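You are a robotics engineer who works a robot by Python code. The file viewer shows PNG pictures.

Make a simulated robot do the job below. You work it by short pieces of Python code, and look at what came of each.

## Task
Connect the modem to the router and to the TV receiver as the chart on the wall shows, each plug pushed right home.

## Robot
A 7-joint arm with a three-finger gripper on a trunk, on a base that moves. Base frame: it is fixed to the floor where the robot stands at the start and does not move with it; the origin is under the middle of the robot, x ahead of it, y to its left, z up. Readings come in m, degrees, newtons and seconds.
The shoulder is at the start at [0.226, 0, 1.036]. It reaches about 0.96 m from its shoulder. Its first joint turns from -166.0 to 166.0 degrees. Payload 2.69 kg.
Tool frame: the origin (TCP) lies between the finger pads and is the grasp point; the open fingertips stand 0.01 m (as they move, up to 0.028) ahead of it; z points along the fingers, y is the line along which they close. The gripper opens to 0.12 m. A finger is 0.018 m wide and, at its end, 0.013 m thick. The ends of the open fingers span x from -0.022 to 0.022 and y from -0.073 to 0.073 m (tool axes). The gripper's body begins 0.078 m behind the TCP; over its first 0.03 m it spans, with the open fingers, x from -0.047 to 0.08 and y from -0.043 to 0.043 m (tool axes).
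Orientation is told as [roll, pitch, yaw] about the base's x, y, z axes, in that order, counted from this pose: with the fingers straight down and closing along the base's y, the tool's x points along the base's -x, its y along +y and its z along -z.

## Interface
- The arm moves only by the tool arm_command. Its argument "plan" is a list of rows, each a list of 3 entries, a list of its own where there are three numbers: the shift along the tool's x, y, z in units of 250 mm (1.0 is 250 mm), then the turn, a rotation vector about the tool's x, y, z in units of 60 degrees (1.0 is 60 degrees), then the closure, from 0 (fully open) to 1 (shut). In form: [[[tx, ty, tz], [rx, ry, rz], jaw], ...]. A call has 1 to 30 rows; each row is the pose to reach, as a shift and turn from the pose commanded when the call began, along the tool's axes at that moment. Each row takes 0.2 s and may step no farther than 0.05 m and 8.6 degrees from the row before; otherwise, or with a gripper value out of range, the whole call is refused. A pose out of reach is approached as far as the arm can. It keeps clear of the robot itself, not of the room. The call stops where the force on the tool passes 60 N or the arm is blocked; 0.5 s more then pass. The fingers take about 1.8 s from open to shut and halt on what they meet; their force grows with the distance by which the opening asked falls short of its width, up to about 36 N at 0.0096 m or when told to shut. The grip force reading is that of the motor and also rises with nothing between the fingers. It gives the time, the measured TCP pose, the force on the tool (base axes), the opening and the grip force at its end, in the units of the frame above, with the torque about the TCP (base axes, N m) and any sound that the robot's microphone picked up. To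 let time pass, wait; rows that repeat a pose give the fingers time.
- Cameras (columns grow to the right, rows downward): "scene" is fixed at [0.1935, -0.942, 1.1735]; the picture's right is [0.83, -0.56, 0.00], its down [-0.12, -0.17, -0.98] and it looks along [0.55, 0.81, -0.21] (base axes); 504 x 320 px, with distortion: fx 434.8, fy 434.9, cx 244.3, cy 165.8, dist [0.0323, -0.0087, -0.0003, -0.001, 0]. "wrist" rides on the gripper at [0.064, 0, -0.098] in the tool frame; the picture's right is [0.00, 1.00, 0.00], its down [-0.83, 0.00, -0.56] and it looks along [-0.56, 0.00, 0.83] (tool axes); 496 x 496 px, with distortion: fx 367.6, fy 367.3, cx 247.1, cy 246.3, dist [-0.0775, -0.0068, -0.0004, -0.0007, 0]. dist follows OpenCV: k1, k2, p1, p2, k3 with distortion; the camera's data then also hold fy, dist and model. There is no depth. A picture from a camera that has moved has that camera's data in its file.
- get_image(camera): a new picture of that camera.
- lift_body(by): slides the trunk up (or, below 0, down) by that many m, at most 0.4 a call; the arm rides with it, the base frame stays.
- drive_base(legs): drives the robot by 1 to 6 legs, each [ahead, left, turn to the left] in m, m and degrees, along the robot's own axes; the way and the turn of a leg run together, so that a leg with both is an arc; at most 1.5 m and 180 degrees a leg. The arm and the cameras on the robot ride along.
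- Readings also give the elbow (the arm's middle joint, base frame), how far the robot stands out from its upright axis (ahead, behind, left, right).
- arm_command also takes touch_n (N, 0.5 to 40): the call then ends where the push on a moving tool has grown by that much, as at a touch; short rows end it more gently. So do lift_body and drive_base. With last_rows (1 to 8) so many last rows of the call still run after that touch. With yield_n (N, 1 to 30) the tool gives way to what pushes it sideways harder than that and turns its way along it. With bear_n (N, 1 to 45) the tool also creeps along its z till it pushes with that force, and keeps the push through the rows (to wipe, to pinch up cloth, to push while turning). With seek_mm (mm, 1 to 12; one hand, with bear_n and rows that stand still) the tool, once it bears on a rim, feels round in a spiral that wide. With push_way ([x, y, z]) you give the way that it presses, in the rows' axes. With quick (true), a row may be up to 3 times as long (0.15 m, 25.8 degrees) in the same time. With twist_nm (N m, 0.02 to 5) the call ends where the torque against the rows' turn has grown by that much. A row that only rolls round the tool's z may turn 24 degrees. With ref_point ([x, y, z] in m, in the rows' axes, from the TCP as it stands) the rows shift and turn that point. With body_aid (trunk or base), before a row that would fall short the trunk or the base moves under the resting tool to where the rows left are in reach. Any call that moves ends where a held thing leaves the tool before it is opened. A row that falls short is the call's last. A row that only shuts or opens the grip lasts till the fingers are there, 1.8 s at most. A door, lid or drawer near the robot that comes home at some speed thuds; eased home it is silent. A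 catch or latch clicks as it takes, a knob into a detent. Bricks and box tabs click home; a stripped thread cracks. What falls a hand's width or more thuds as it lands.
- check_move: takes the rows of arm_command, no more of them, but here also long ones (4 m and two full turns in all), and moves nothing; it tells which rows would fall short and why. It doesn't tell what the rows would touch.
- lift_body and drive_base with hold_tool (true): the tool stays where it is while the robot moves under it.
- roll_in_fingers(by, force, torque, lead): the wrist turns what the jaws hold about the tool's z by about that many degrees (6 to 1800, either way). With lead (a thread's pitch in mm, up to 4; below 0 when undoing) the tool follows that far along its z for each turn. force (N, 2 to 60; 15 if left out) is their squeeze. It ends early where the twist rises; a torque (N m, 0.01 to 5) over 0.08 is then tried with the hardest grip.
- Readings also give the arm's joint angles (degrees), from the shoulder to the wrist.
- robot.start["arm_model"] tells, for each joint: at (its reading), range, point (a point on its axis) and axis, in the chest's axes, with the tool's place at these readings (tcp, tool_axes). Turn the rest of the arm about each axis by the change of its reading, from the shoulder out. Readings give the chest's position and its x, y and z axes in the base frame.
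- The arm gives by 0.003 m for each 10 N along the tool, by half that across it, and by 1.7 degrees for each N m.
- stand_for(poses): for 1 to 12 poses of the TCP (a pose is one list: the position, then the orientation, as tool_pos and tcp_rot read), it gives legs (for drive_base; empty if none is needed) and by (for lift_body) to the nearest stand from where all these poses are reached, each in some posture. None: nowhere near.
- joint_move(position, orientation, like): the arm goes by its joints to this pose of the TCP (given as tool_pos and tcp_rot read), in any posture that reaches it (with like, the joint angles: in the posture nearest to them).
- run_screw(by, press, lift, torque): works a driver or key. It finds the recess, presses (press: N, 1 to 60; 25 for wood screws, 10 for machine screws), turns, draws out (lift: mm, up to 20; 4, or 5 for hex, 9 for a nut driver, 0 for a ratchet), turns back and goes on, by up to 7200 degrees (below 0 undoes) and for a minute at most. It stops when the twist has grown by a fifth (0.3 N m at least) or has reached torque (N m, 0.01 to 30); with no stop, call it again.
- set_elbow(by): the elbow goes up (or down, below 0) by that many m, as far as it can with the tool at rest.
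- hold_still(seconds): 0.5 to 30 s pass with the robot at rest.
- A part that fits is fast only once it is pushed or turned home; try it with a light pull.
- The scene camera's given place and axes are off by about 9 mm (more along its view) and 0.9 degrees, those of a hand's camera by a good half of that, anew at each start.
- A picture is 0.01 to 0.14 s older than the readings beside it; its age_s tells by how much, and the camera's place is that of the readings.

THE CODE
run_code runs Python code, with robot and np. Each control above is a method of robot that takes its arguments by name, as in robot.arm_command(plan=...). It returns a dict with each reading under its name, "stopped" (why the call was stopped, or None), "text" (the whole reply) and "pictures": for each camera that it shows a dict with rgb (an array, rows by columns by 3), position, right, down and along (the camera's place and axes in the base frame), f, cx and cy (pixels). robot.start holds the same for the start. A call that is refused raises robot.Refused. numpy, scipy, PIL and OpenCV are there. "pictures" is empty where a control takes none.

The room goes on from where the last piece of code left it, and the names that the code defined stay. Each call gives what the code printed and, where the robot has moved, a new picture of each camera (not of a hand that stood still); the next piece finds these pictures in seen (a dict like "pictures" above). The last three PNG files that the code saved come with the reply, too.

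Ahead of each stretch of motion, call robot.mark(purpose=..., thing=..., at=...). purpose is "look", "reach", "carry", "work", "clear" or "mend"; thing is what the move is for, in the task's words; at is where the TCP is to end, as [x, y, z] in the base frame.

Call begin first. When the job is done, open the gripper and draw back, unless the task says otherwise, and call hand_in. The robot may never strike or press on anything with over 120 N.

Request:
begin()

```text
The code runs in /workdir/runs/start0.
clock: 0.0
tool_pos: [0.5156, 0.1282, 1.1044]
tcp_rot: [0.0, 0.1, 0.0]
ft_force: [0.4, 0.2, 0.3]
moment: [0.01, 0.01, 0.02]
grip_width: 0.1202
grip_force: 0.1
joint angles: [-90.3, 112.0, 51.0, 116.6, 50.4, 110.8, 138.3]
elbow: [0.249, 0.3251, 1.1923]
trunk travel left (down, up): [-0.613, 0.0]
robot x, y, heading: [0.0015, 0.0009, -0.2]
stands out: [0.566, 0.306, 0.402, 0.306]
chest position: [0.1253, 0.0002, 1.0364]
chest axes: [[1.0, 0.0, 0.0], [0.0, 1.0, 0.0], [0.0, 0.0, 1.0]]
at 0 s; pictures: scene, wrist
```

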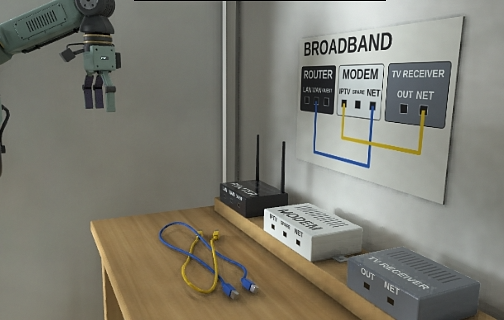

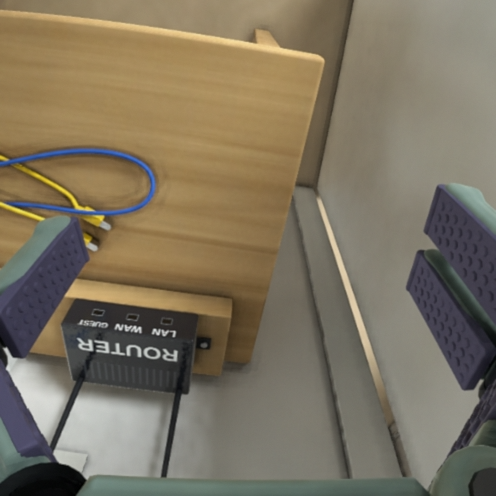

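```python
from PIL import Image
import cv2, os
print(os.getcwd())
print(robot.start.keys())
for k,v in robot.start.items():
    if k not in('pictures','text'): print(k,v)
P0=robot.start['pictures']
for n,p in P0.items():
    print(n,{k:v for k,v in p.items() if k!='rgb'})
def save(img,name,box=None,s=3):
    im=Image.fromarray(np.asarray(img).astype(np.uint8))
    if box: im=im.crop(box)
    im=im.resize((int(im.width*s),int(im.height*s)),Image.BICUBIC); im.save(name)
save(P0['scene']['rgb'],'a.png',(280,10,480,210),5)
save(P0['scene']['rgb'],'b.png',(130,160,504,320),4)
save(P0['wrist']['rgb'],'c.png',(0,120,250,420),4)
```

```text
/workdir/runs/start0
dict_keys(['stopped', 'text', 'clock', 'tool_pos', 'tcp_rot', 'ft_force', 'moment', 'grip_width', 'grip_force', 'joint angles', 'elbow', 'trunk travel left (down, up)', 'robot x, y, heading', 'stands out', 'chest position', 'chest axes', 'pictures', 'arm_model'])
stopped None
clock 0.0
tool_pos [0.5156, 0.1282, 1.1044]
tcp_rot [0.0, 0.1, 0.0]
ft_force [0.4, 0.2, 0.3]
moment [0.01, 0.01, 0.02]
grip_width 0.1202
grip_force 0.1
joint angles [-90.3, 112.0, 51.0, 116.6, 50.4, 110.8, 138.3]
elbow [0.249, 0.3251, 1.1923]
trunk travel left (down, up) [-0.613, 0.0]
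robot x, y, heading [0.0015, 0.0009, -0.2]
stands out [0.566, 0.306, 0.402, 0.306]
chest position [0.1253, 0.0002, 1.0364]
chest axes [[1.0, 0.0, 0.0], [0.0, 1.0, 0.0], [0.0, 0.0, 1.0]]
arm_model {'at': [-90.33, 111.98, 50.96, 116.58, 50.38, 110.78, 138.3], 'range': [[-164.0, 164.0], [-66.0, 124.0], [-147.0, 147.0], [2.0, 147.0], [-164.0, 164.0], [-115.0, 115.0], [-172.0, 172.0]], 'point': [[0.1, 0.0, 0.1], [0.1, 0.0, 0.0], [0.0994, 0.1001, 0.0404], [0.1255, 0.3257, 0.1554], [0.2181, 0.2796, 0.2173], [0.389, 0.1275, 0.3041], [0.389, 0.1274, 0.2341]], 'axis': [[0.0, 0.0, -1.0], [1.0, 0.0058, 0.0], [-0.0054, 0.9273, 0.3744], [0.6281, 0.2944, -0.7203], [0.6983, -0.6217, 0.3548], [0.665, 0.7468, -0.0001], [0.0, -0.0001, -1.0]], 'slides': [False, False, False, False, False, False, False], 'tcp': [0.389, 0.1274, 0.0687], 'tool_axes': [[-1.0, -0.0003, 0.0], [-0.0003, 1.0, -0.0001], [0.0, -0.0001, -1.0]]}
scene {'position': array([ 0.1935, -0.942 ,  1.1735]), 'right': array([ 0.8264, -0.5631,  0.    ]), 'down': array([-0.1184, -0.1738, -0.9776]), 'along': array([ 0.5505,  0.8079, -0.2103]), 'f': 434.8, 'cx': 244.3, 'cy': 165.8, 'fy': 434.9, 'dist': array([ 0.0323, -0.0087, -0.0003, -0.001 ,  0.    ]), 'model': 'radial', 'age_s': 0.095}
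wrist {'position': array([0.4504, 0.1281, 1.2032]), 'right': array([-6.3e-03,  1.0e+00, -8.0e-04]), 'down': array([0.8312, 0.0058, 0.5559]), 'along': array([ 0.5559,  0.0029, -0.8312]), 'f': 367.6, 'cx': 247.1, 'cy': 246.3, 'fy': 367.3, 'dist': array([-0.0775, -0.0068, -0.0004, -0.0007,  0.    ]), 'model': 'radial', 'age_s': 0.031}
at 0 s; pictures: a.png, b.png, c.png
```

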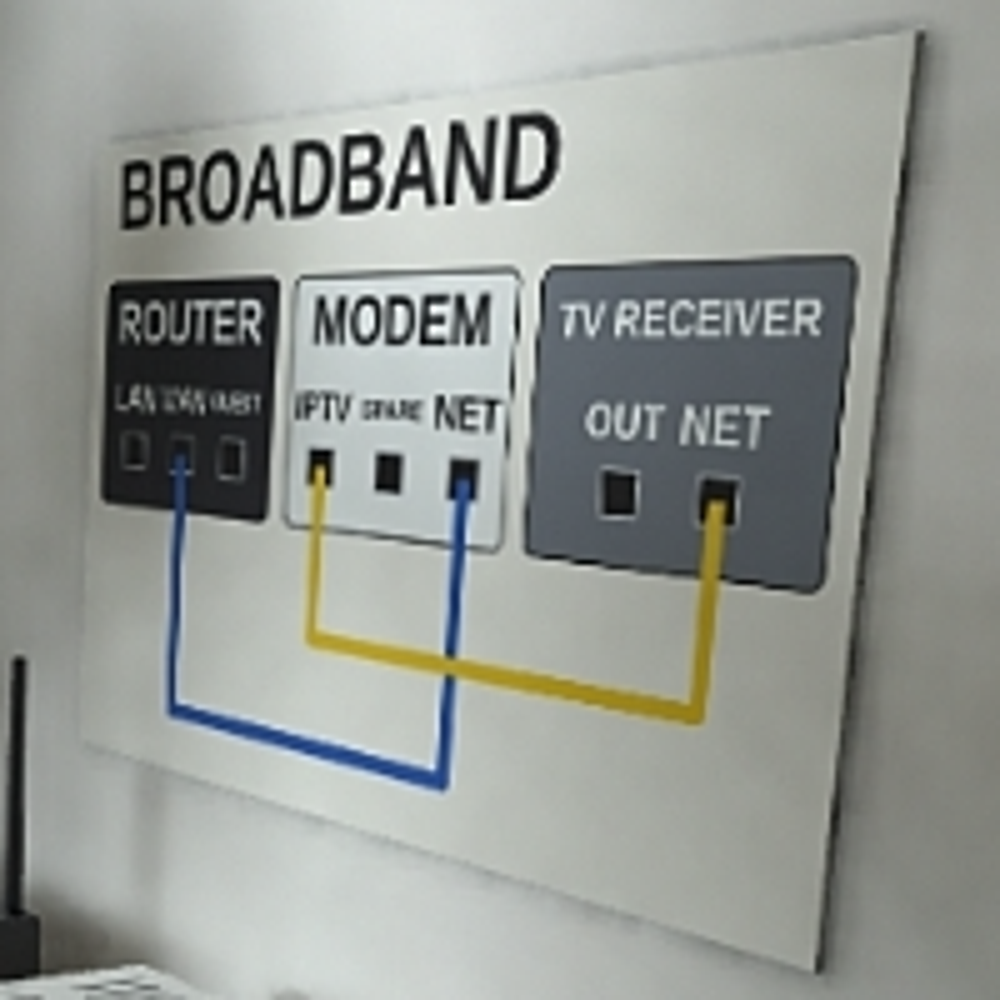

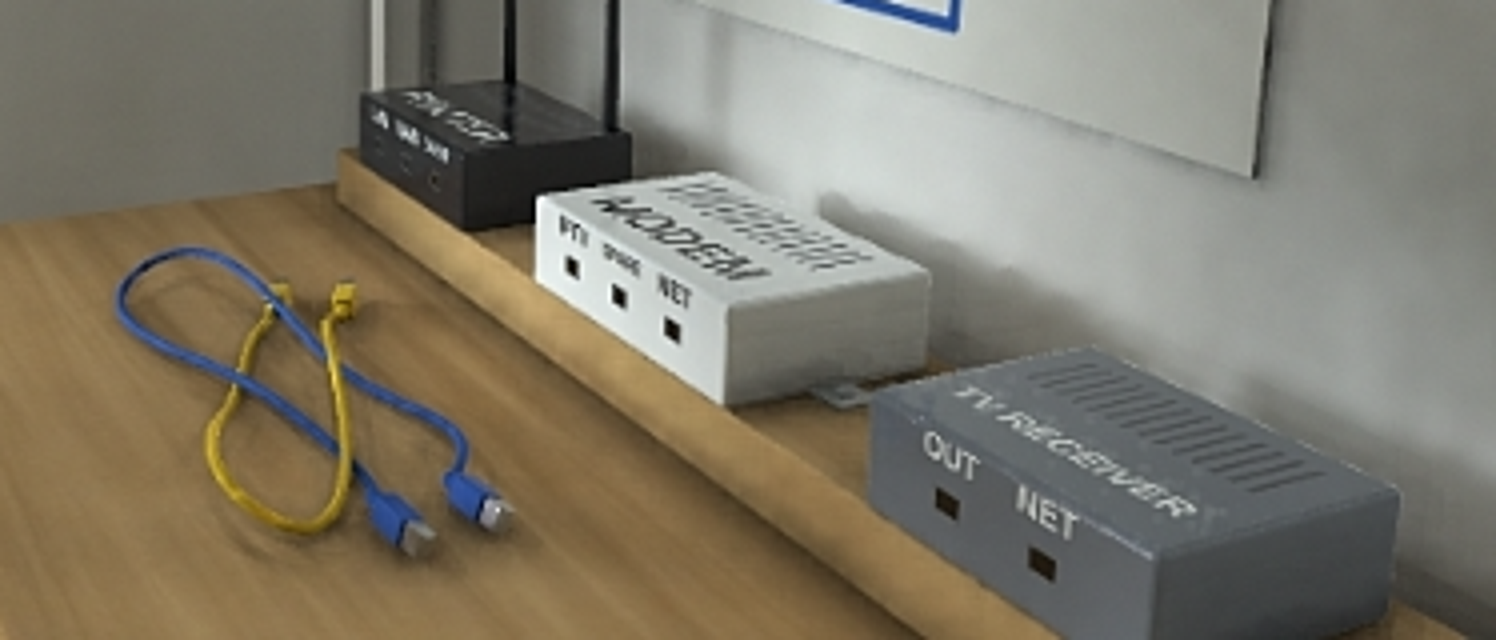

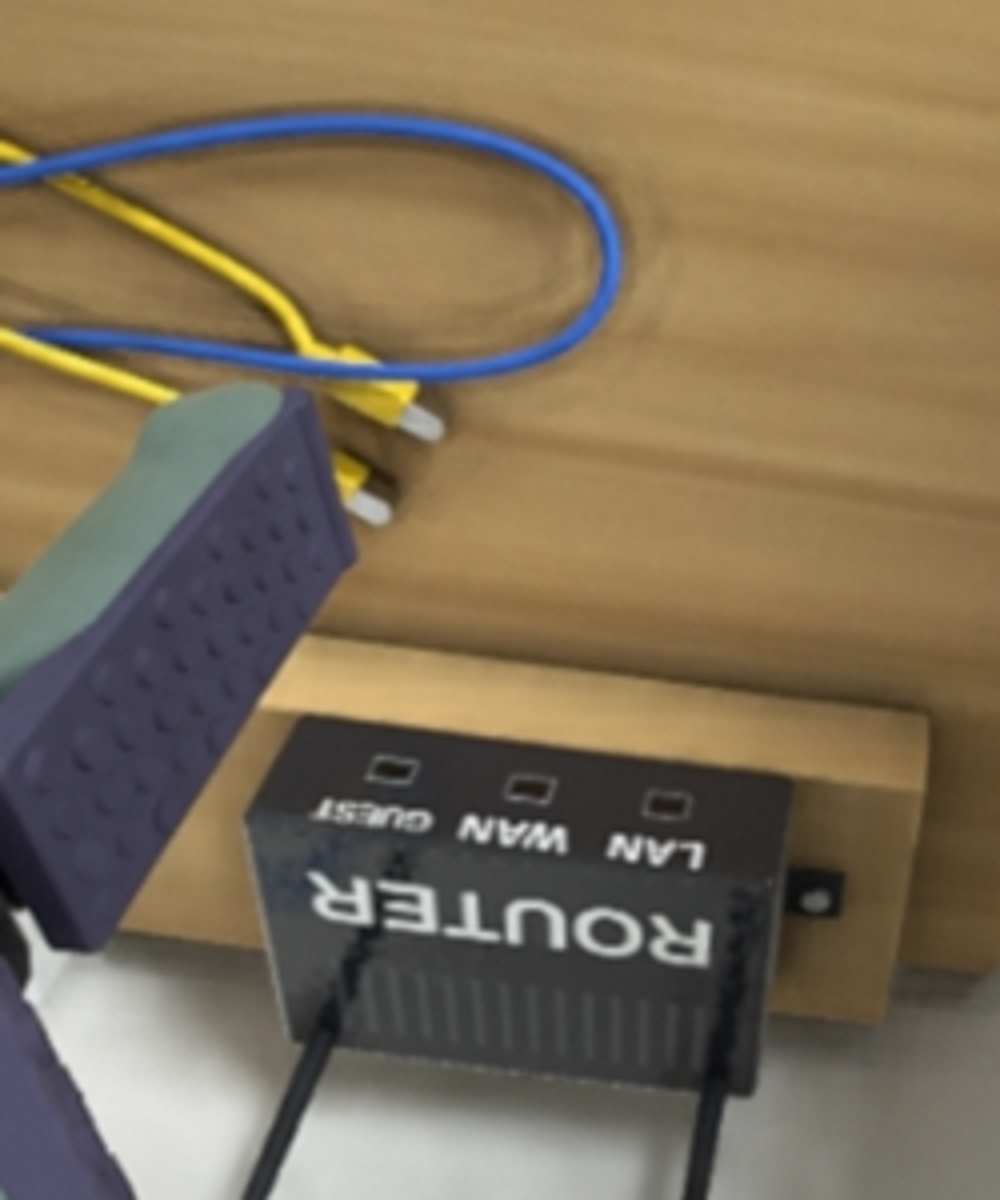

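```python
from scipy.spatial.transform import Rotation as Ro
def KD(p):
    return np.array([[p['f'],0,p['cx']],[0,p.get('fy',p['f']),p['cy']],[0,0,1.]]),np.array(p['dist'],float)
def camR(p):
    M=np.array([p['right'],p['down'],p['along']],float).T
    u,s,vt=np.linalg.svd(M); return u@vt
def ray(p,uv):
    K,D=KD(p)
    x=cv2.undistortPointsIter(np.array([[uv]],float),K,D,None,None,(3,50,1e-9))[0,0]
    d=camR(p)@np.array([x[0],x[1],1]); return np.array(p['position'],float),d/np.linalg.norm(d)
def proj(p,X):
    K,D=KD(p); X=np.atleast_2d(X).astype(float)
    Xc=(X-p['position'])@camR(p)
    return cv2.projectPoints(Xc,np.zeros(3),np.zeros(3),K,D)[0][:,0]
def tri(*obs):
    A=np.zeros((3,3));b=np.zeros(3);rs=[ray(p,uv) for p,uv in obs]
    for o,d in rs:
        M=np.eye(3)-np.outer(d,d);A+=M;b+=M@o
    X=np.linalg.solve(A,b)
    return X,[round(float(np.linalg.norm(np.cross(X-o,d))),4) for o,d in rs]
def onz(p,uv,z):
    o,d=ray(p,uv); return o+d*(z-o[2])/d[2]
np.set_printoptions(precision=4,suppress=True)
S=P0['scene'];W=P0['wrist']
def sb(x,y): return (130+x/4-0.5,160+y/4-0.5)
def wc(x,y): return (x/4-0.5,120+y/4-0.5)
print('table corner',tri((S,(90.5,221)),(W,(324,56))))
print('guest',tri((S,sb(435,182)),(W,wc(393,770))))
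print('wan',tri((S,sb(406,165)),(W,wc(530,788))))
print('router top front right',tri((S,sb(466,155)),(W,wc(247,820))))
print('router top front left',tri((S,sb(361,95)),(W,wc(782,878))))
print('router bot front right',tri((S,sb(466,230)),(W,wc(303,716))))
print('shelf top front left',tri((S,sb(338,150)),(W,wc(925,790))))
print('shelf bot front left',tri((S,sb(338,203)),(W,wc(928,714))))
print('yA tip',tri((S,sb(283,281)),(W,wc(440,432))))
print('yB tip',tri((S,sb(348,283)),(W,wc(388,517))))
ims=[robot.get_image(camera='scene')['pictures']['scene']['rgb'].astype(float) for i in range(8)]
Sav=np.mean(ims,0)
save(Sav,'a.png',(150,212,270,308),10)
save(Sav,'b.png',(210,170,370,270),8)
```

```text
table corner (array([0.4863, 0.2096, 0.7827]), [0.0062, 0.0062])
guest (array([ 0.7802, -0.0637,  0.8518]), [0.0087, 0.0087])
wan (array([ 0.7871, -0.0194,  0.8512]), [0.0092, 0.0092])
router top front right (array([ 0.7775, -0.1011,  0.8788]), [0.0082, 0.0082])
router top front left (array([0.8026, 0.065 , 0.877 ]), [0.0075, 0.0075])
router bot front right (array([ 0.7774, -0.1018,  0.8305]), [0.0079, 0.0079])
shelf top front left (array([0.8108, 0.1089, 0.8264]), [0.0092, 0.0092])
shelf bot front left (array([0.8106, 0.1086, 0.7863]), [0.0096, 0.0096])
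yA tip (array([ 0.6823, -0.0445,  0.7994]), [0.0089, 0.0089])
yB tip (array([ 0.7146, -0.0684,  0.7994]), [0.0095, 0.0095])
at 0 s; pictures: a.png, b.png
```

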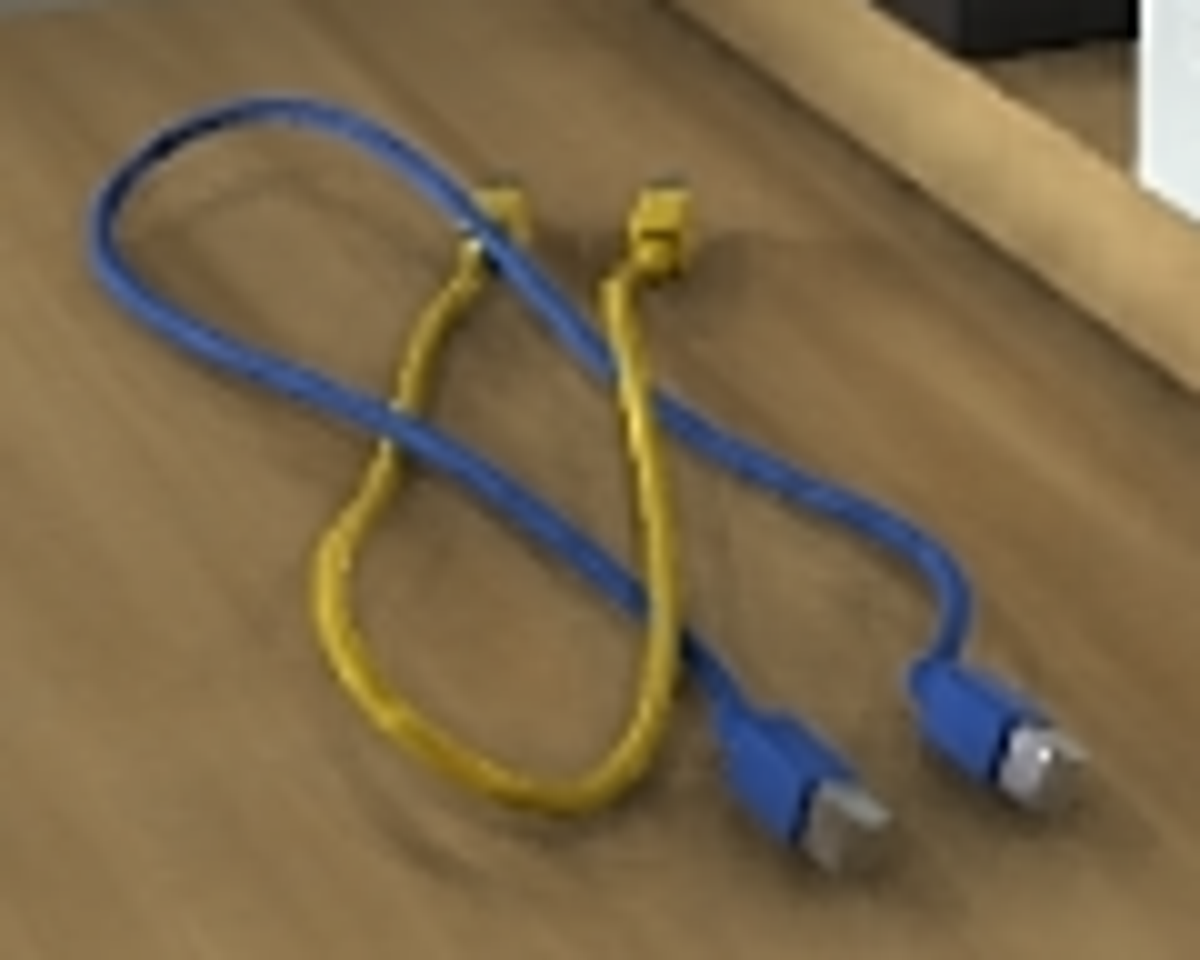

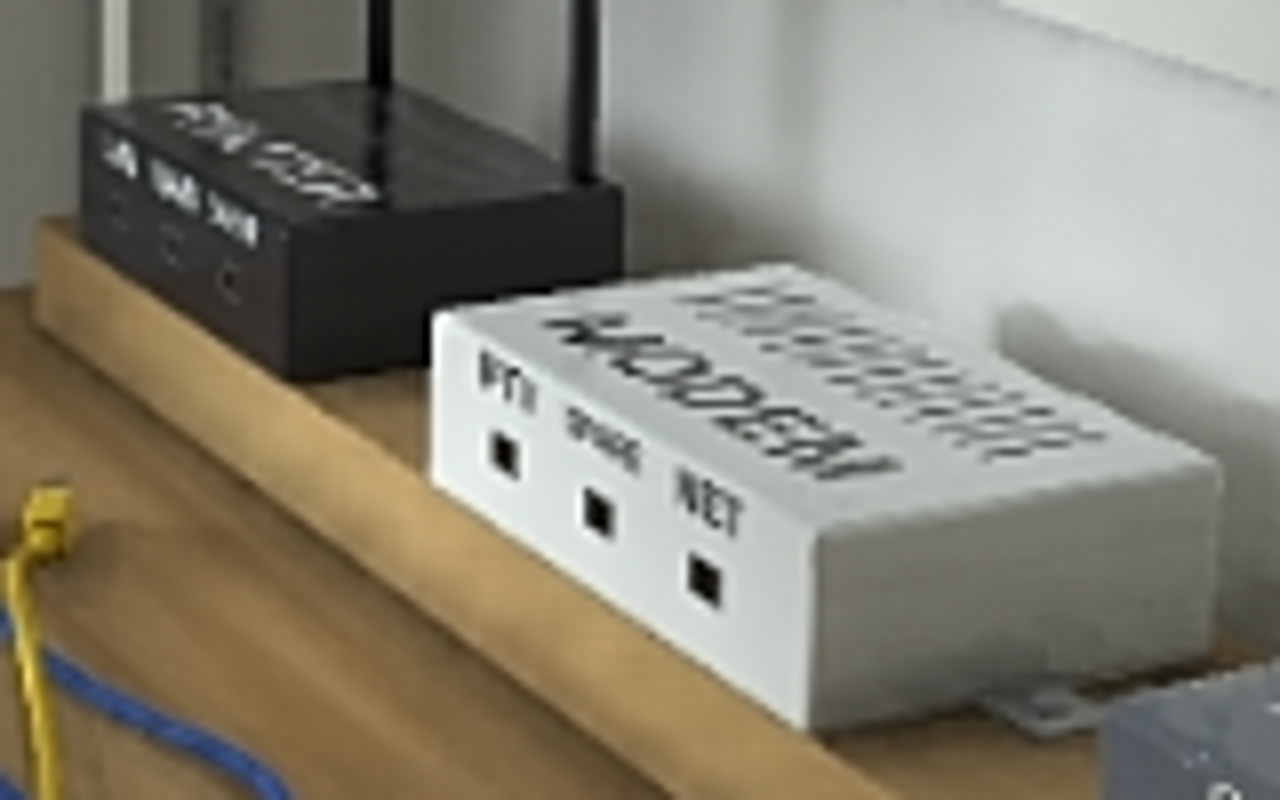

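```python
def sa(x,y): return (150+x/10-0.5,212+y/10-0.5)
# scene plane heights for scene camera alone
print('shelf bottom', onz(S,sb(338,203),0.779), onz(S,sb(920,635),0.779))
for nm,uv in dict(b1tip=(865,840),b1base=(730,710),b2tip=(1060,785),b2base=(930,670),yA=(500,205),yAb=(475,260),yB=(670,205),yBb=(650,260),ybend=(560,795),bbend=(140,150)).items():
    print(nm,onz(S,sa(*uv),0.787))
for nm,uv in dict(iptv=(572,267),spare=(619,297),net=(673,331),out=(947,503),tnet=(1042,565),wan=(406,165),guest=(435,182)).items():
    print(nm,onz(S,sb(*uv),0.843))
print('modem corners',onz(S,sb(537,280),0.82),onz(S,sb(725,405),0.82),onz(S,sb(928,365),0.82))
print('tv corners',onz(S,sb(870,505),0.82),onz(S,sb(1390,615),0.82))
save(W['rgb'],'c.png',(60,190,130,260),14)
save(Sav,'a.png',(335,235,490,320),8)
```

```text
shelf bottom [0.8051 0.1128 0.779 ] [ 0.7139 -0.5136  0.779 ]
b1tip [ 0.5788 -0.3505  0.787 ]
b1base [ 0.5845 -0.2956  0.787 ]
b2tip [ 0.6189 -0.3539  0.787 ]
b2base [ 0.6245 -0.3034  0.787 ]
yA [ 0.6753 -0.0382  0.787 ]
yAb [ 0.6529 -0.0671  0.787 ]
yB [ 0.71   -0.0619  0.787 ]
yBb [ 0.6873 -0.0908  0.787 ]
ybend [ 0.5423 -0.3059  0.787 ]
bbend [0.6182 0.0486 0.787 ]
iptv [ 0.7546 -0.2285  0.843 ]
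spare [ 0.7471 -0.2781  0.843 ]
net [ 0.7397 -0.3292  0.843 ]
out [ 0.7117 -0.5249  0.843 ]
tnet [ 0.7031 -0.5764  0.843 ]
wan [ 0.7836 -0.0139  0.843 ]
guest [ 0.7787 -0.0559  0.843 ]
modem corners [ 0.7638 -0.1846  0.82  ] [ 0.7369 -0.3708  0.82  ] [ 0.8547 -0.3928  0.82  ]
tv corners [ 0.7193 -0.479   0.82  ] [ 0.8164 -0.646   0.82  ]
at 0 s; pictures: c.png, a.png
```

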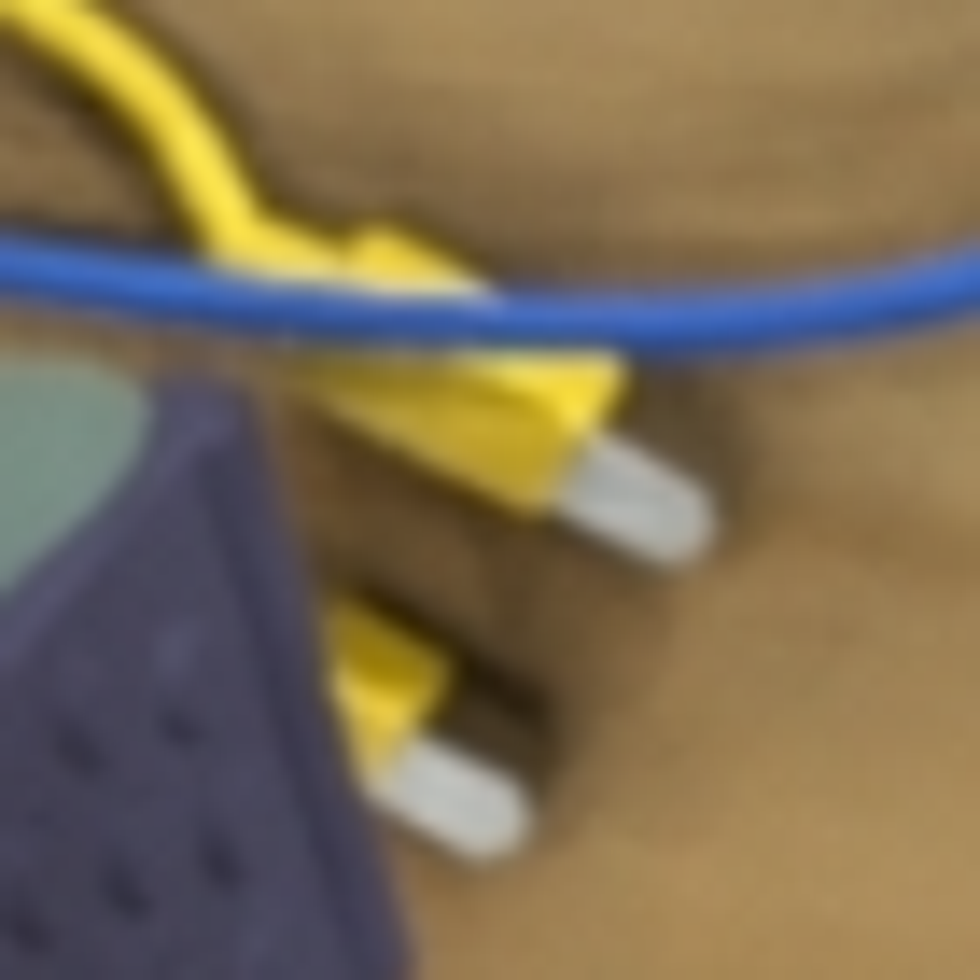

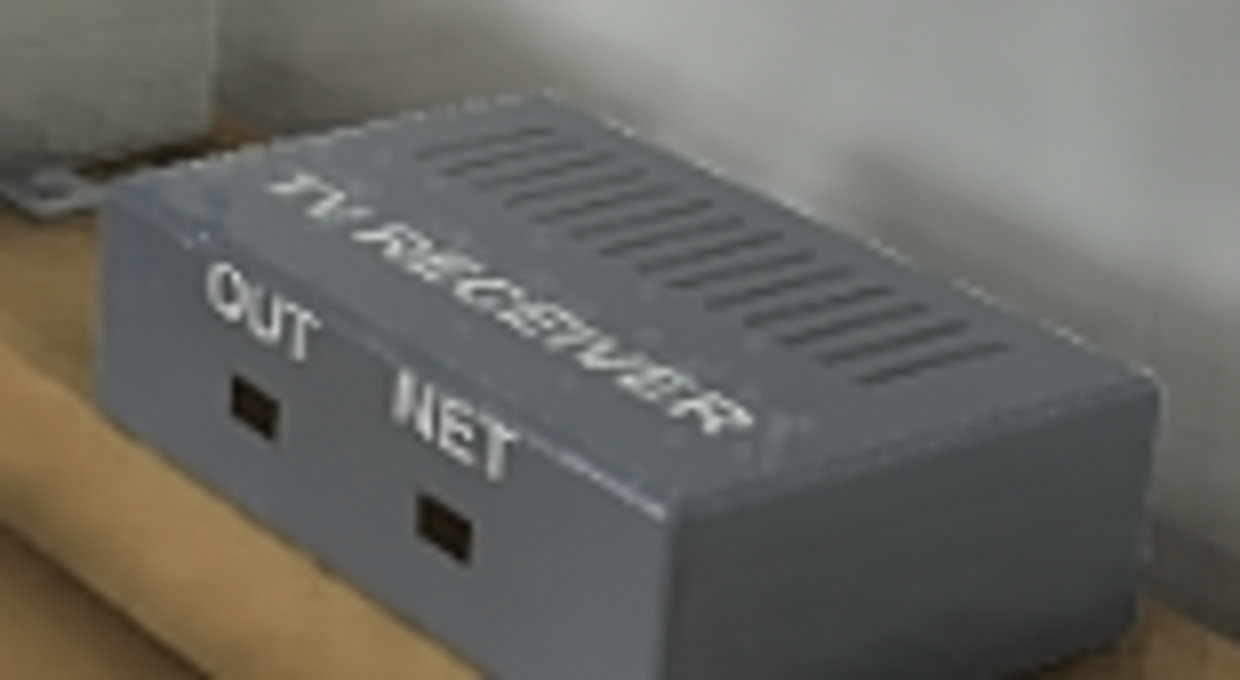

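```python
R0=np.diag([-1.,1,-1])
def Rof(rpy): return Ro.from_euler('xyz',rpy,degrees=True).as_matrix()@R0
def rpyof(R): return Ro.from_matrix(R@R0.T).as_euler('xyz',degrees=True)
am=robot.start['arm_model']
q0=np.array(am['at']);PT=np.array(am['point']);AX=np.array(am['axis']);AX/=np.linalg.norm(AX,axis=1)[:,None];RG=np.array(am['range'])
def fk(q):
    R=np.eye(3);t=np.zeros(3);pts=[]
    for i in range(7):
        pts.append(R@PT[i]+t)
        Ri=Ro.from_rotvec(AX[i]*np.radians(q[i]-q0[i])).as_matrix()
        t=R@(PT[i]-Ri@PT[i])+t;R=R@Ri
    return R@np.array(am['tcp'])+t,R@np.array(am['tool_axes']).T,pts
from scipy.optimize import least_squares
def ik(p,R,qs,chest,head=0,w=1e-4):
    H=Ro.from_euler('z',head,degrees=True).as_matrix()
    pl=H.T@(np.array(p)-chest);Rl=H.T@R
    def f(q):
        a,B,_=fk(q); return np.r_[a-pl,0.3*Ro.from_matrix(B@Rl.T).as_rotvec(),w*np.radians(q-qs)]
    r=least_squares(f,np.clip(qs,RG[:,0]+1,RG[:,1]-1),bounds=(RG[:,0],RG[:,1]))
    return r.x,np.linalg.norm(r.fun[:6])
T=dict(yB=([0.70,-0.083,0.815],56),tv=([0.675,-0.572,0.87],-8),b1=([0.583,-0.315,0.815],-97),wan=([0.755,-0.01,0.87],-8),net=([0.712,-0.325,0.87],-8),iptv=([0.727,-0.225,0.87],-8))
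for base,head,cz in [((0,-0.25),0,1.036),((0,-0.25),-8,1.036),((0,-0.25),0,0.9),((0,-0.3),-20,1.036)]:
    H=Ro.from_euler('z',head,degrees=True).as_matrix()
    ch=np.array([*base,0])+H@np.array([0.1253,0,cz])
    print(base,head,cz)
    for k,(p,y) in T.items():
        q,e=ik(p,Rof([0,0,y]),q0,ch,head); print('  ',k,q.round(0),round(e,4),(H@fk(q)[2][3]+ch).round(2))
print(robot.stand_for(poses=[list(p)+[0,0,y] for p,y in T.values()]))
```

```text
(0, -0.25) 0 1.036
   yB [-71.  92.  90. 103.  88.  90.  92.] 0.0 [0.38 0.08 1.05]
   tv [-10.  97.  87.  90.  82.  93. 107.] 0.0 [ 0.58 -0.22  1.08]
   b1 [-44. 124. 108. 143.  94.  56. 172.] 0.0888 [ 0.47 -0.06  1.23]
   wan [-66.  95.  86.  83.  85.  95. 171.] 0.0 [0.4  0.06 1.07]
   net [-44.  97.  85. 104.  82.  93. 127.] 0.0 [ 0.51 -0.03  1.08]
   iptv [-54.  96.  85. 102.  83.  93. 140.] 0.0 [0.46 0.02 1.08]
(0, -0.25) -8 1.036
   yB [-81.  92.  90. 100.  88.  90.  97.] 0.0 [0.36 0.05 1.05]
   tv [-23.  98.  87.  94.  82.  92. 108.] 0.0 [ 0.58 -0.22  1.09]
   b1 [-56. 124. 110. 144.  98.  56. 172.] 0.0994 [ 0.45 -0.08  1.23]
   wan [-75.  92.  82.  81.  90.  98. 172.] 0.0119 [0.4  0.04 1.05]
   net [-55.  95.  83. 105.  84.  95. 130.] 0.0 [ 0.49 -0.04  1.07]
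   iptv [-65.  96.  85. 101.  83.  94. 144.] 0.0 [0.45 0.   1.08]
(0, -0.25) 0 0.9
   yB [-71. 106.  82.  98.  73.  95.  95.] 0.0 [0.37 0.06 1.01]
   tv [ -8. 111.  82.  82.  70. 100. 111.] 0.0 [ 0.56 -0.24  1.03]
   b1 [-42.  88.  61. 133.  74. 115. 172.] 0.0893 [ 0.52 -0.03  0.9 ]
   wan [-60.  96.  66.  75.  90. 115. 172.] 0.0021 [0.43 0.04 0.95]
   net [-43. 110.  77.  96.  68. 100. 131.] 0.0 [ 0.49 -0.05  1.03]
   iptv [-53. 108.  76.  94.  71. 102. 143.] 0.0 [0.46 0.   1.02]
(0, -0.3) -20 1.036
   yB [-95.  92.  90.  87.  88.  90. 111.] 0.0 [ 0.34 -0.04  1.05]
   tv [-49.  97.  86. 102.  82.  92. 114.] 0.0 [ 0.54 -0.24  1.09]
   b1 [-77. 124. 118. 147. 112.  53. 172.] 0.1365 [ 0.4  -0.13  1.22]
   wan [-90.  96.  88.  78.  90.  91. 172.] 0.0665 [ 0.37 -0.05  1.07]
   net [-77.  96.  84. 102.  83.  94. 143.] 0.0 [ 0.43 -0.09  1.08]
   iptv [-84.  95.  85.  94.  84.  95. 157.] 0.0 [ 0.4  -0.07  1.07]
{'stopped': None, 'text': 'legs: [[0.15, -0.075, 0.0]]\nby: 0.0', 'legs': [[0.15, -0.075, 0.0]], 'by': 0.0, 'pictures': {}}
at 0 s; pictures: scene, wrist
```

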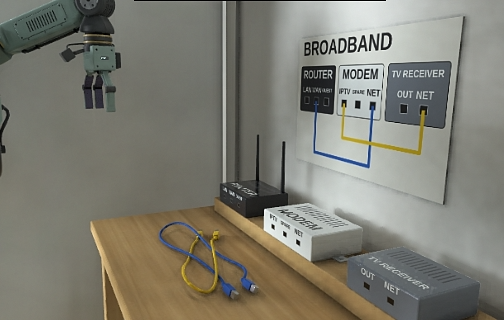

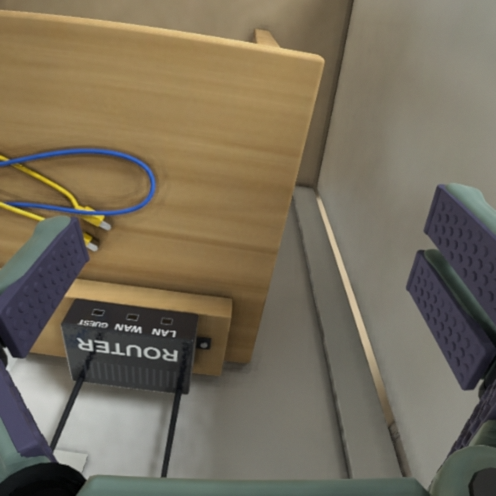

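```python
print('floor corner',onz(W,(317,190),0),onz(W,(297,186),0), 'edge',onz(W,(0,10),0.785),onz(W,(160,26),0.785),onz(W,(324,56),0.785))
print('left wall line',onz(W,(354,0),0))
T['b2']=([0.622,-0.32,0.815],-97); T['yA']=([0.665,-0.06,0.815],56)
for base,head,cz in [((0.12,0),0,1.036),((0.13,0.0),0,1.036),((0.13,0.03),-8,1.036)]:
    H=Ro.from_euler('z',head,degrees=True).as_matrix()
    ch=np.array([*base,0])+H@np.array([0.1253,0,cz])
    print(base,head,cz)
    for k,(p,y) in T.items():
        q,e=ik(p,Rof([0,0,y]),q0,ch,head); print('  ',k,q.round(0),round(e,4),(H@fk(q)[2][3]+ch).round(2))
```

```text
floor corner [ 1.0103  0.3815 -0.    ] [0.9955 0.3083 0.    ] edge [ 0.4422 -0.1237  0.785 ] [0.465  0.0407 0.785 ] [0.4921 0.2078 0.785 ]
left wall line [0.4197 0.4279 0.    ]
(0.12, 0) 0 1.036
   yB [-52.  94.  89. 131.  86.  88.  46.] 0.0 [0.59 0.26 1.06]
   tv [31. 96. 89. 58. 85. 94. 99.] 0.0 [ 0.63 -0.21  1.08]
   b1 [-10.  92.  89. 125.  88.  90. 162.] 0.0 [0.71 0.03 1.05]
   wan [-60.  98.  83. 121.  80.  92. 126.] 0.0 [0.55 0.29 1.09]
   net [-12.  99.  87. 105.  80.  91.  94.] 0.0 [0.7  0.04 1.1 ]
   iptv [-28. 100.  86. 115.  79.  90. 101.] 0.0 [0.68 0.13 1.1 ]
   b2 [-11.  92.  89. 120.  88.  90. 168.] 0.0 [0.71 0.03 1.05]
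   yA [-58.  95.  89. 138.  86.  87.  45.] 0.0 [0.56 0.29 1.07]
(0.13, 0.0) 0 1.036
   yB [-53.  94.  89. 132.  86.  88.  44.] 0.0 [0.6  0.26 1.06]
   tv [31. 96. 89. 60. 85. 94. 97.] 0.0 [ 0.65 -0.21  1.08]
   b1 [ -9.  92.  89. 126.  88.  90. 160.] 0.0 [0.72 0.02 1.05]
   wan [-61.  98.  83. 123.  80.  92. 125.] 0.0 [0.56 0.29 1.09]
   net [-12. 100.  87. 106.  80.  90.  93.] 0.0 [0.71 0.04 1.1 ]
   iptv [-28. 100.  86. 116.  79.  89.  99.] 0.0 [0.68 0.13 1.1 ]
   b2 [-10.  92.  89. 121.  88.  90. 166.] 0.0 [0.72 0.03 1.05]
   yA [-59.  95.  89. 139.  86.  87.  44.] 0.0 [0.57 0.29 1.07]
(0.13, 0.03) -8 1.036
   yB [-61.  94.  89. 132.  86.  88.  45.] 0.0 [0.6  0.26 1.06]
   tv [22. 96. 89. 60. 85. 94. 97.] 0.0 [ 0.64 -0.21  1.08]
   b1 [-17.  92.  89. 126.  88.  90. 160.] 0.0 [0.71 0.02 1.05]
   wan [-69.  97.  83. 123.  80.  92. 126.] 0.0 [0.56 0.29 1.09]
   net [-20.  99.  87. 106.  80.  90.  93.] 0.0 [0.71 0.04 1.1 ]
   iptv [-36. 100.  85. 116.  79.  90. 100.] 0.0 [0.68 0.13 1.1 ]
   b2 [-19.  92.  89. 121.  88.  90. 167.] 0.0 [0.71 0.03 1.05]
   yA [-67.  95.  89. 139.  86.  87.  44.] 0.0 [0.57 0.29 1.07]
at 0 s; pictures: none, as the robot has not moved
```

```python
LOG=[]  # (label, picture, tool_pos, tcp_rot)
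cur=None
def rec(r,label=None):
    global cur
    cur=r
    print({k:r.get(k) for k in('stopped','clock','tool_pos','tcp_rot','ft_force','moment','grip_width','grip_force','joint angles','elbow')})
    ex=[l for l in r['text'].split('\n') if not any(l.startswith(k) for k in('clock','tool_pos','tcp_rot','ft_force','moment','grip_','joint angles','elbow','trunk travel','robot x','stands out','chest'))]
    if ex: print(ex)
    return r
def snap(label,n=4,cam='wrist'):
    rs=[robot.get_image(camera=cam) for i in range(n)]
    p=dict(rs[-1]['pictures'][cam]);p['rgb']=np.mean([r['pictures'][cam]['rgb'].astype(float) for r in rs],0)
    p['tool_pos']=np.array(cur['tool_pos']);p['tcp_rot']=np.array(cur['tcp_rot'])
    PIC[label]=p;return p
PIC={}
W['tool_pos']=np.array(robot.start['tool_pos']);W['tcp_rot']=np.array(robot.start['tcp_rot']);PIC['w0']=W
robot.mark(purpose='reach',thing='yellow cable plug',at=[0.645,0.088,1.104])
r=rec(robot.drive_base(legs=[[0.13,-0.04,0]]))
print(r['robot x, y, heading'],r['stands out'])
p=snap('w1');save(p['rgb'],'a.png',None,2)
```

```text
{'stopped': None, 'clock': 2.2, 'tool_pos': [0.6434, 0.0895, 1.1038], 'tcp_rot': [0.0, 0.1, 0.1], 'ft_force': [0.5, 0.6, -1.5], 'moment': [0.0, 0.01, 0.01], 'grip_width': 0.1202, 'grip_force': 0.0, 'joint angles': [-86.8, 108.0, 49.0, 116.6, 52.2, 114.8, 134.8], 'elbow': [0.4003, 0.2908, 1.1685]}
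[0.1304, -0.0375, -0.1] [0.567, 0.306, 0.407, 0.306]
at 2 s; pictures: scene, wrist, a.png
```

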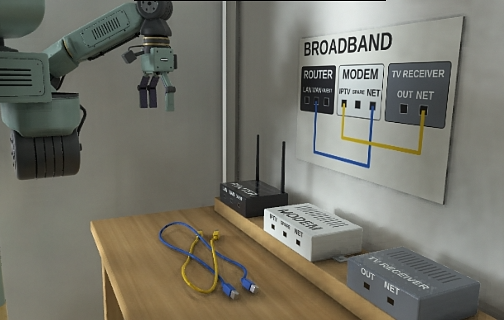

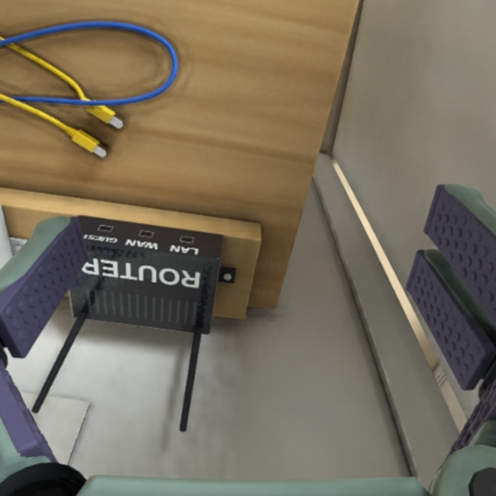

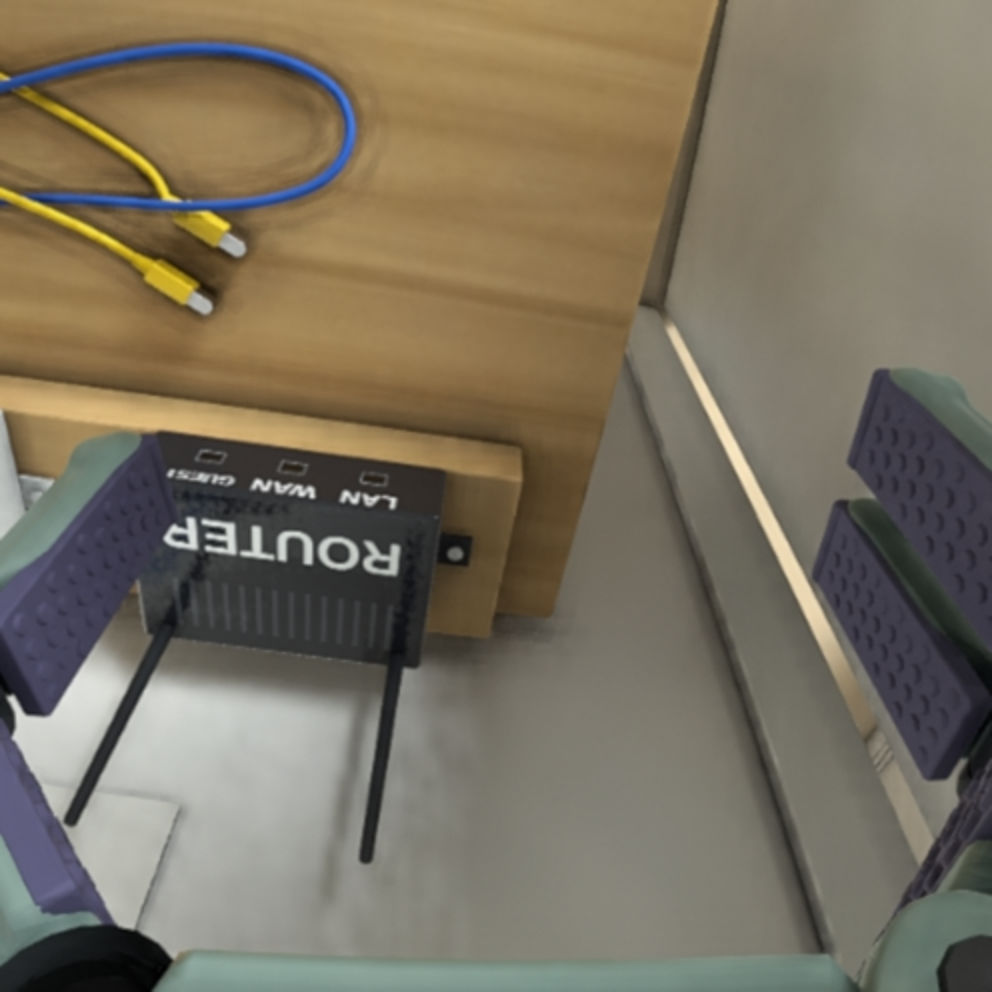

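```python
W1=PIC['w1']
def h(x,y,s=2,o=(0,0)): return (o[0]+x/s-0.5,o[1]+y/s-0.5)
print('yA tip',tri((W,wc(440,432)),(W1,h(243,252))))
print('yB tip',tri((W,wc(388,517)),(W1,h(210,310))))
print('wan',tri((W,wc(530,788)),(W1,h(293,467))))
print('shelf top',tri((W,wc(925,790)),(W1,h(521,483))),'bot',tri((W,wc(928,714)),(W1,h(521,448))))
for nm,uv in dict(Btip=(210,310),Bfront=(190,296),Bback=(152,270),Atip=(243,252),Afront=(222,238),Aback=(188,214)).items(): print(nm,onz(W1,h(*uv),0.797))
print('strip',tri((S,(224,100)),(W1,h(800,590))))
save(W1['rgb'],'a.png',(55,90,135,170),12)

def jaw_of(w): return float(np.clip(1-w/0.12,0,1))
JAW=0.0
def pose_now():
    return np.array(cur['tool_pos'],float),Rof(cur['tcp_rot'])
def rows_from(poses,jaws,base=None):
    p0,Rb=base if base else pose_now()
    return [[(Rb.T@(p-p0)/0.25).tolist(),(Ro.from_matrix(Rb.T@R).as_rotvec(degrees=True)/60).tolist(),float(j)] for (p,R),j in zip(poses,jaws)]
from scipy.interpolate import PchipInterpolator
def path(wps,v=0.04,w=7.0,nmin=2,base=None,ease=True):
    """wps: list of (pos,rpy); smooth path from present pose"""
    p0,Rb=base if base else pose_now()
    Pn=np.array([p0]+[np.array(a[0],float) for a in wps]);E=np.array([rpyof(Rb)]+[np.array(a[1],float) for a in wps])
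    d=np.maximum(np.linalg.norm(np.diff(Pn,axis=0),axis=1)/v,np.linalg.norm(np.diff(E,axis=0),axis=1)/w)+1e-6
    s=np.r_[0,np.cumsum(d)]
    fp=PchipInterpolator(s,Pn);fe=PchipInterpolator(s,E)
    n=max(nmin,int(np.ceil(s[-1])))
    while True:
        u=np.linspace(0,1,n+1)
        if ease: u=0.5*u+0.5*(3*u**2-2*u**3)
        pp=fp(u*s[-1]);ee=fe(u*s[-1])
        if np.linalg.norm(np.diff(pp,axis=0),axis=1).max()<=min(0.049,v*1.2) and np.linalg.norm(np.diff(ee,axis=0),axis=1).max()<=min(8.4,w*1.2): break
        n+=1
    return [(a,Rof(b)) for a,b in zip(pp[1:],ee[1:])]
def go(wps,jaw=None,v=0.04,w=7.0,nmin=2,check=False,base=None,ease=True,**kw):
    global JAW
    ps=path(wps,v,w,nmin,base,ease)
    j=JAW if jaw is None else jaw
    rows=rows_from(ps,[j]*len(ps),base)
    if check:
        print(len(rows),robot.check_move(plan=rows)['text']);return
    JAW=j
    return rec(robot.arm_command(plan=rows,**kw))
go([([0.69,-0.095,0.93],[0,0,56])],check=True)
```

```text
yA tip (array([ 0.688 , -0.0461,  0.8067]), [0.0008, 0.0008])
yB tip (array([ 0.7198, -0.0698,  0.8081]), [0.001, 0.001])
wan (array([ 0.7907, -0.0208,  0.8603]), [0.0009, 0.0009])
shelf top (array([0.8221, 0.106 , 0.8273]), [0.0011, 0.0011]) bot (array([0.8176, 0.1064, 0.7925]), [0.0005, 0.0005])
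Btip [ 0.7236 -0.0753  0.797 ]
Bfront [ 0.7152 -0.0853  0.797 ]
Bback [ 0.6998 -0.1041  0.797 ]
Atip [ 0.6905 -0.0503  0.797 ]
Afront [ 0.6827 -0.0606  0.797 ]
Aback [ 0.6695 -0.077   0.797 ]
strip (array([0.7866, 0.1496, 1.0643]), [0.0748, 0.0748])
9 every row is in reach
at 2 s; pictures: scene, wrist, a.png
```

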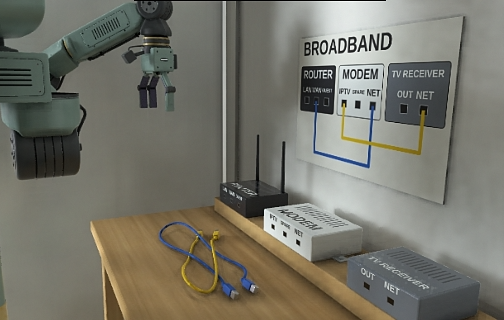

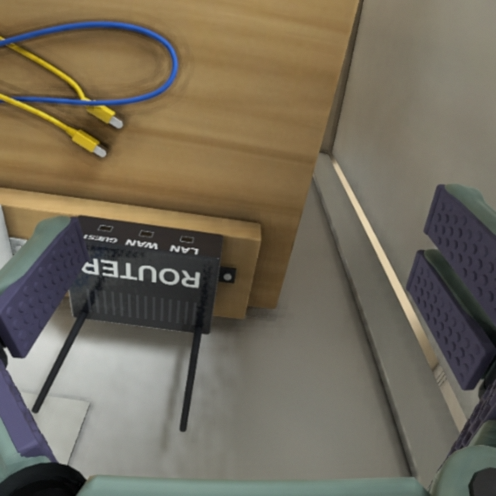

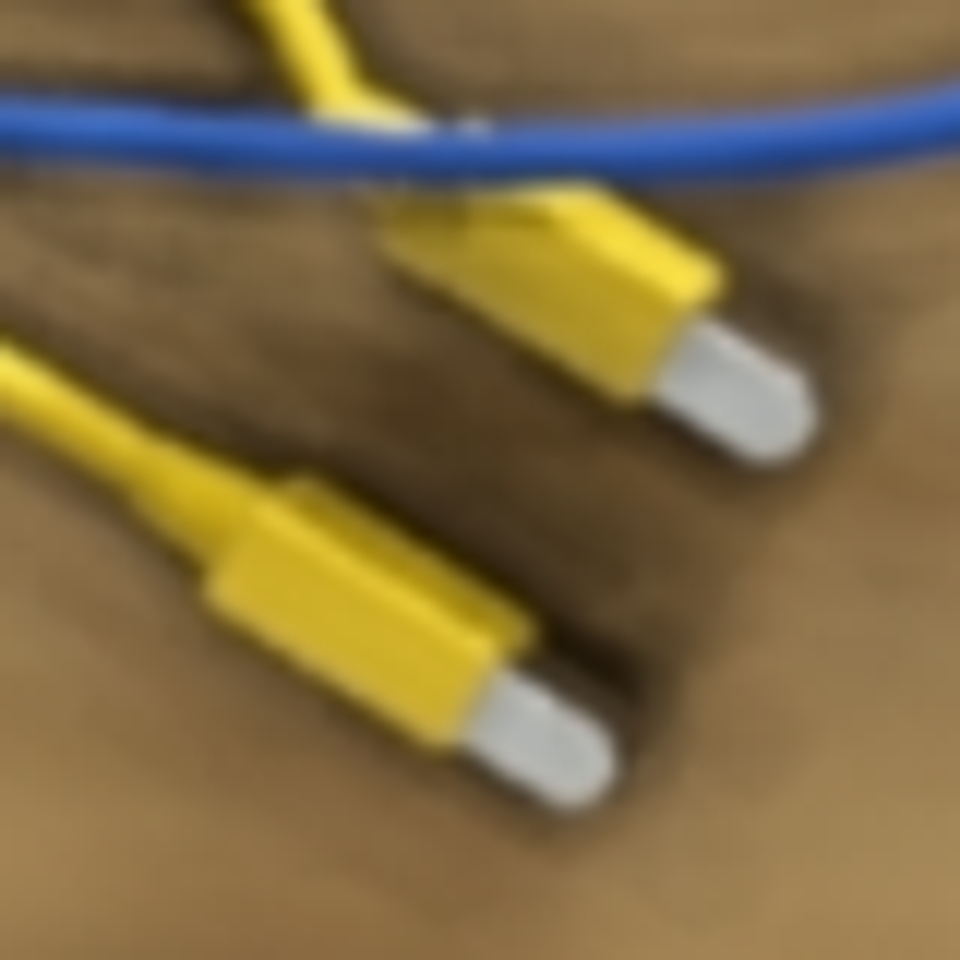

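```python
robot.mark(purpose='reach',thing='yellow cable plug',at=[0.697,-0.100,0.915])
go([([0.697,-0.100,0.915],[0,0,50])],jaw=jaw_of(0.032))
p=snap('w2');save(p['rgb'],'a.png',None,2)
```

```text
{'stopped': None, 'clock': 4.3, 'tool_pos': [0.6999, -0.1006, 0.9152], 'tcp_rot': [0.2, -0.1, 49.9], 'ft_force': [0.3, -0.5, -0.7], 'moment': [0.03, -0.01, -0.01], 'grip_width': 0.0315, 'grip_force': 0.0, 'joint angles': [-58.5, 108.3, 78.0, 129.9, 68.3, 87.5, 57.3], 'elbow': [0.5609, 0.2323, 1.1557]}
["joints allow a turn about the tool's z of: [120.0, -230.0]"]
at 4 s; pictures: scene, wrist, a.png
```

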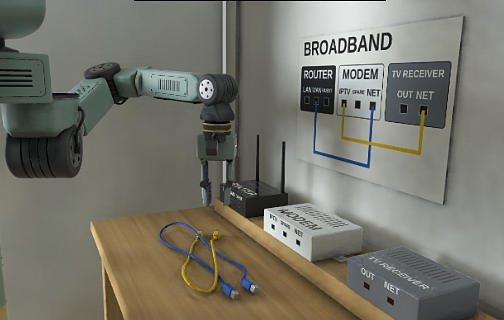

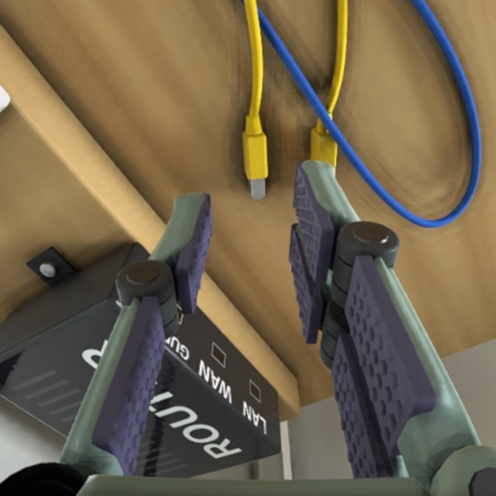

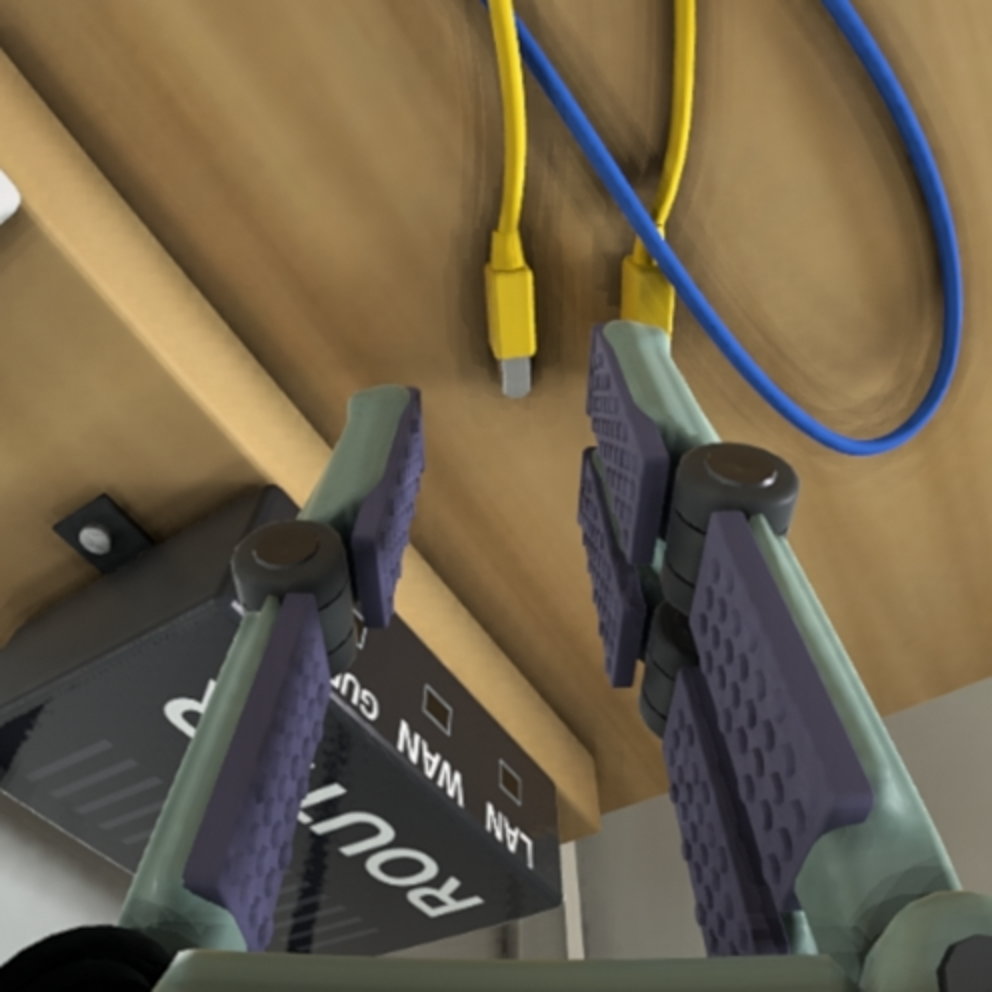

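```python
p=snap('w2',8)
save(p['rgb'],'a.png',(225,105,345,215),10)
save(p['rgb'],'b.png',(165,295,305,435),8)
print(p['position'],p['right'],p['down'],p['along'])
pos,R=pose_now();print(R.T@(p['position']-pos),R.T@camR(p))
for i in range(3): print(robot.get_image(camera='wrist')['text'])
```

```text
[ 0.6577 -0.1506  1.0136] [-0.7673  0.6413  0.0042] [0.5341 0.6355 0.5575] [ 0.3549  0.4299 -0.8301]
[ 0.0653  0.0004 -0.0985] [[ 0.0037 -0.8311 -0.556 ]
 [ 1.      0.0027  0.0026]
 [-0.0007 -0.5561  0.8311]]
taken
taken
taken
at 4 s; pictures: a.png, b.png
```

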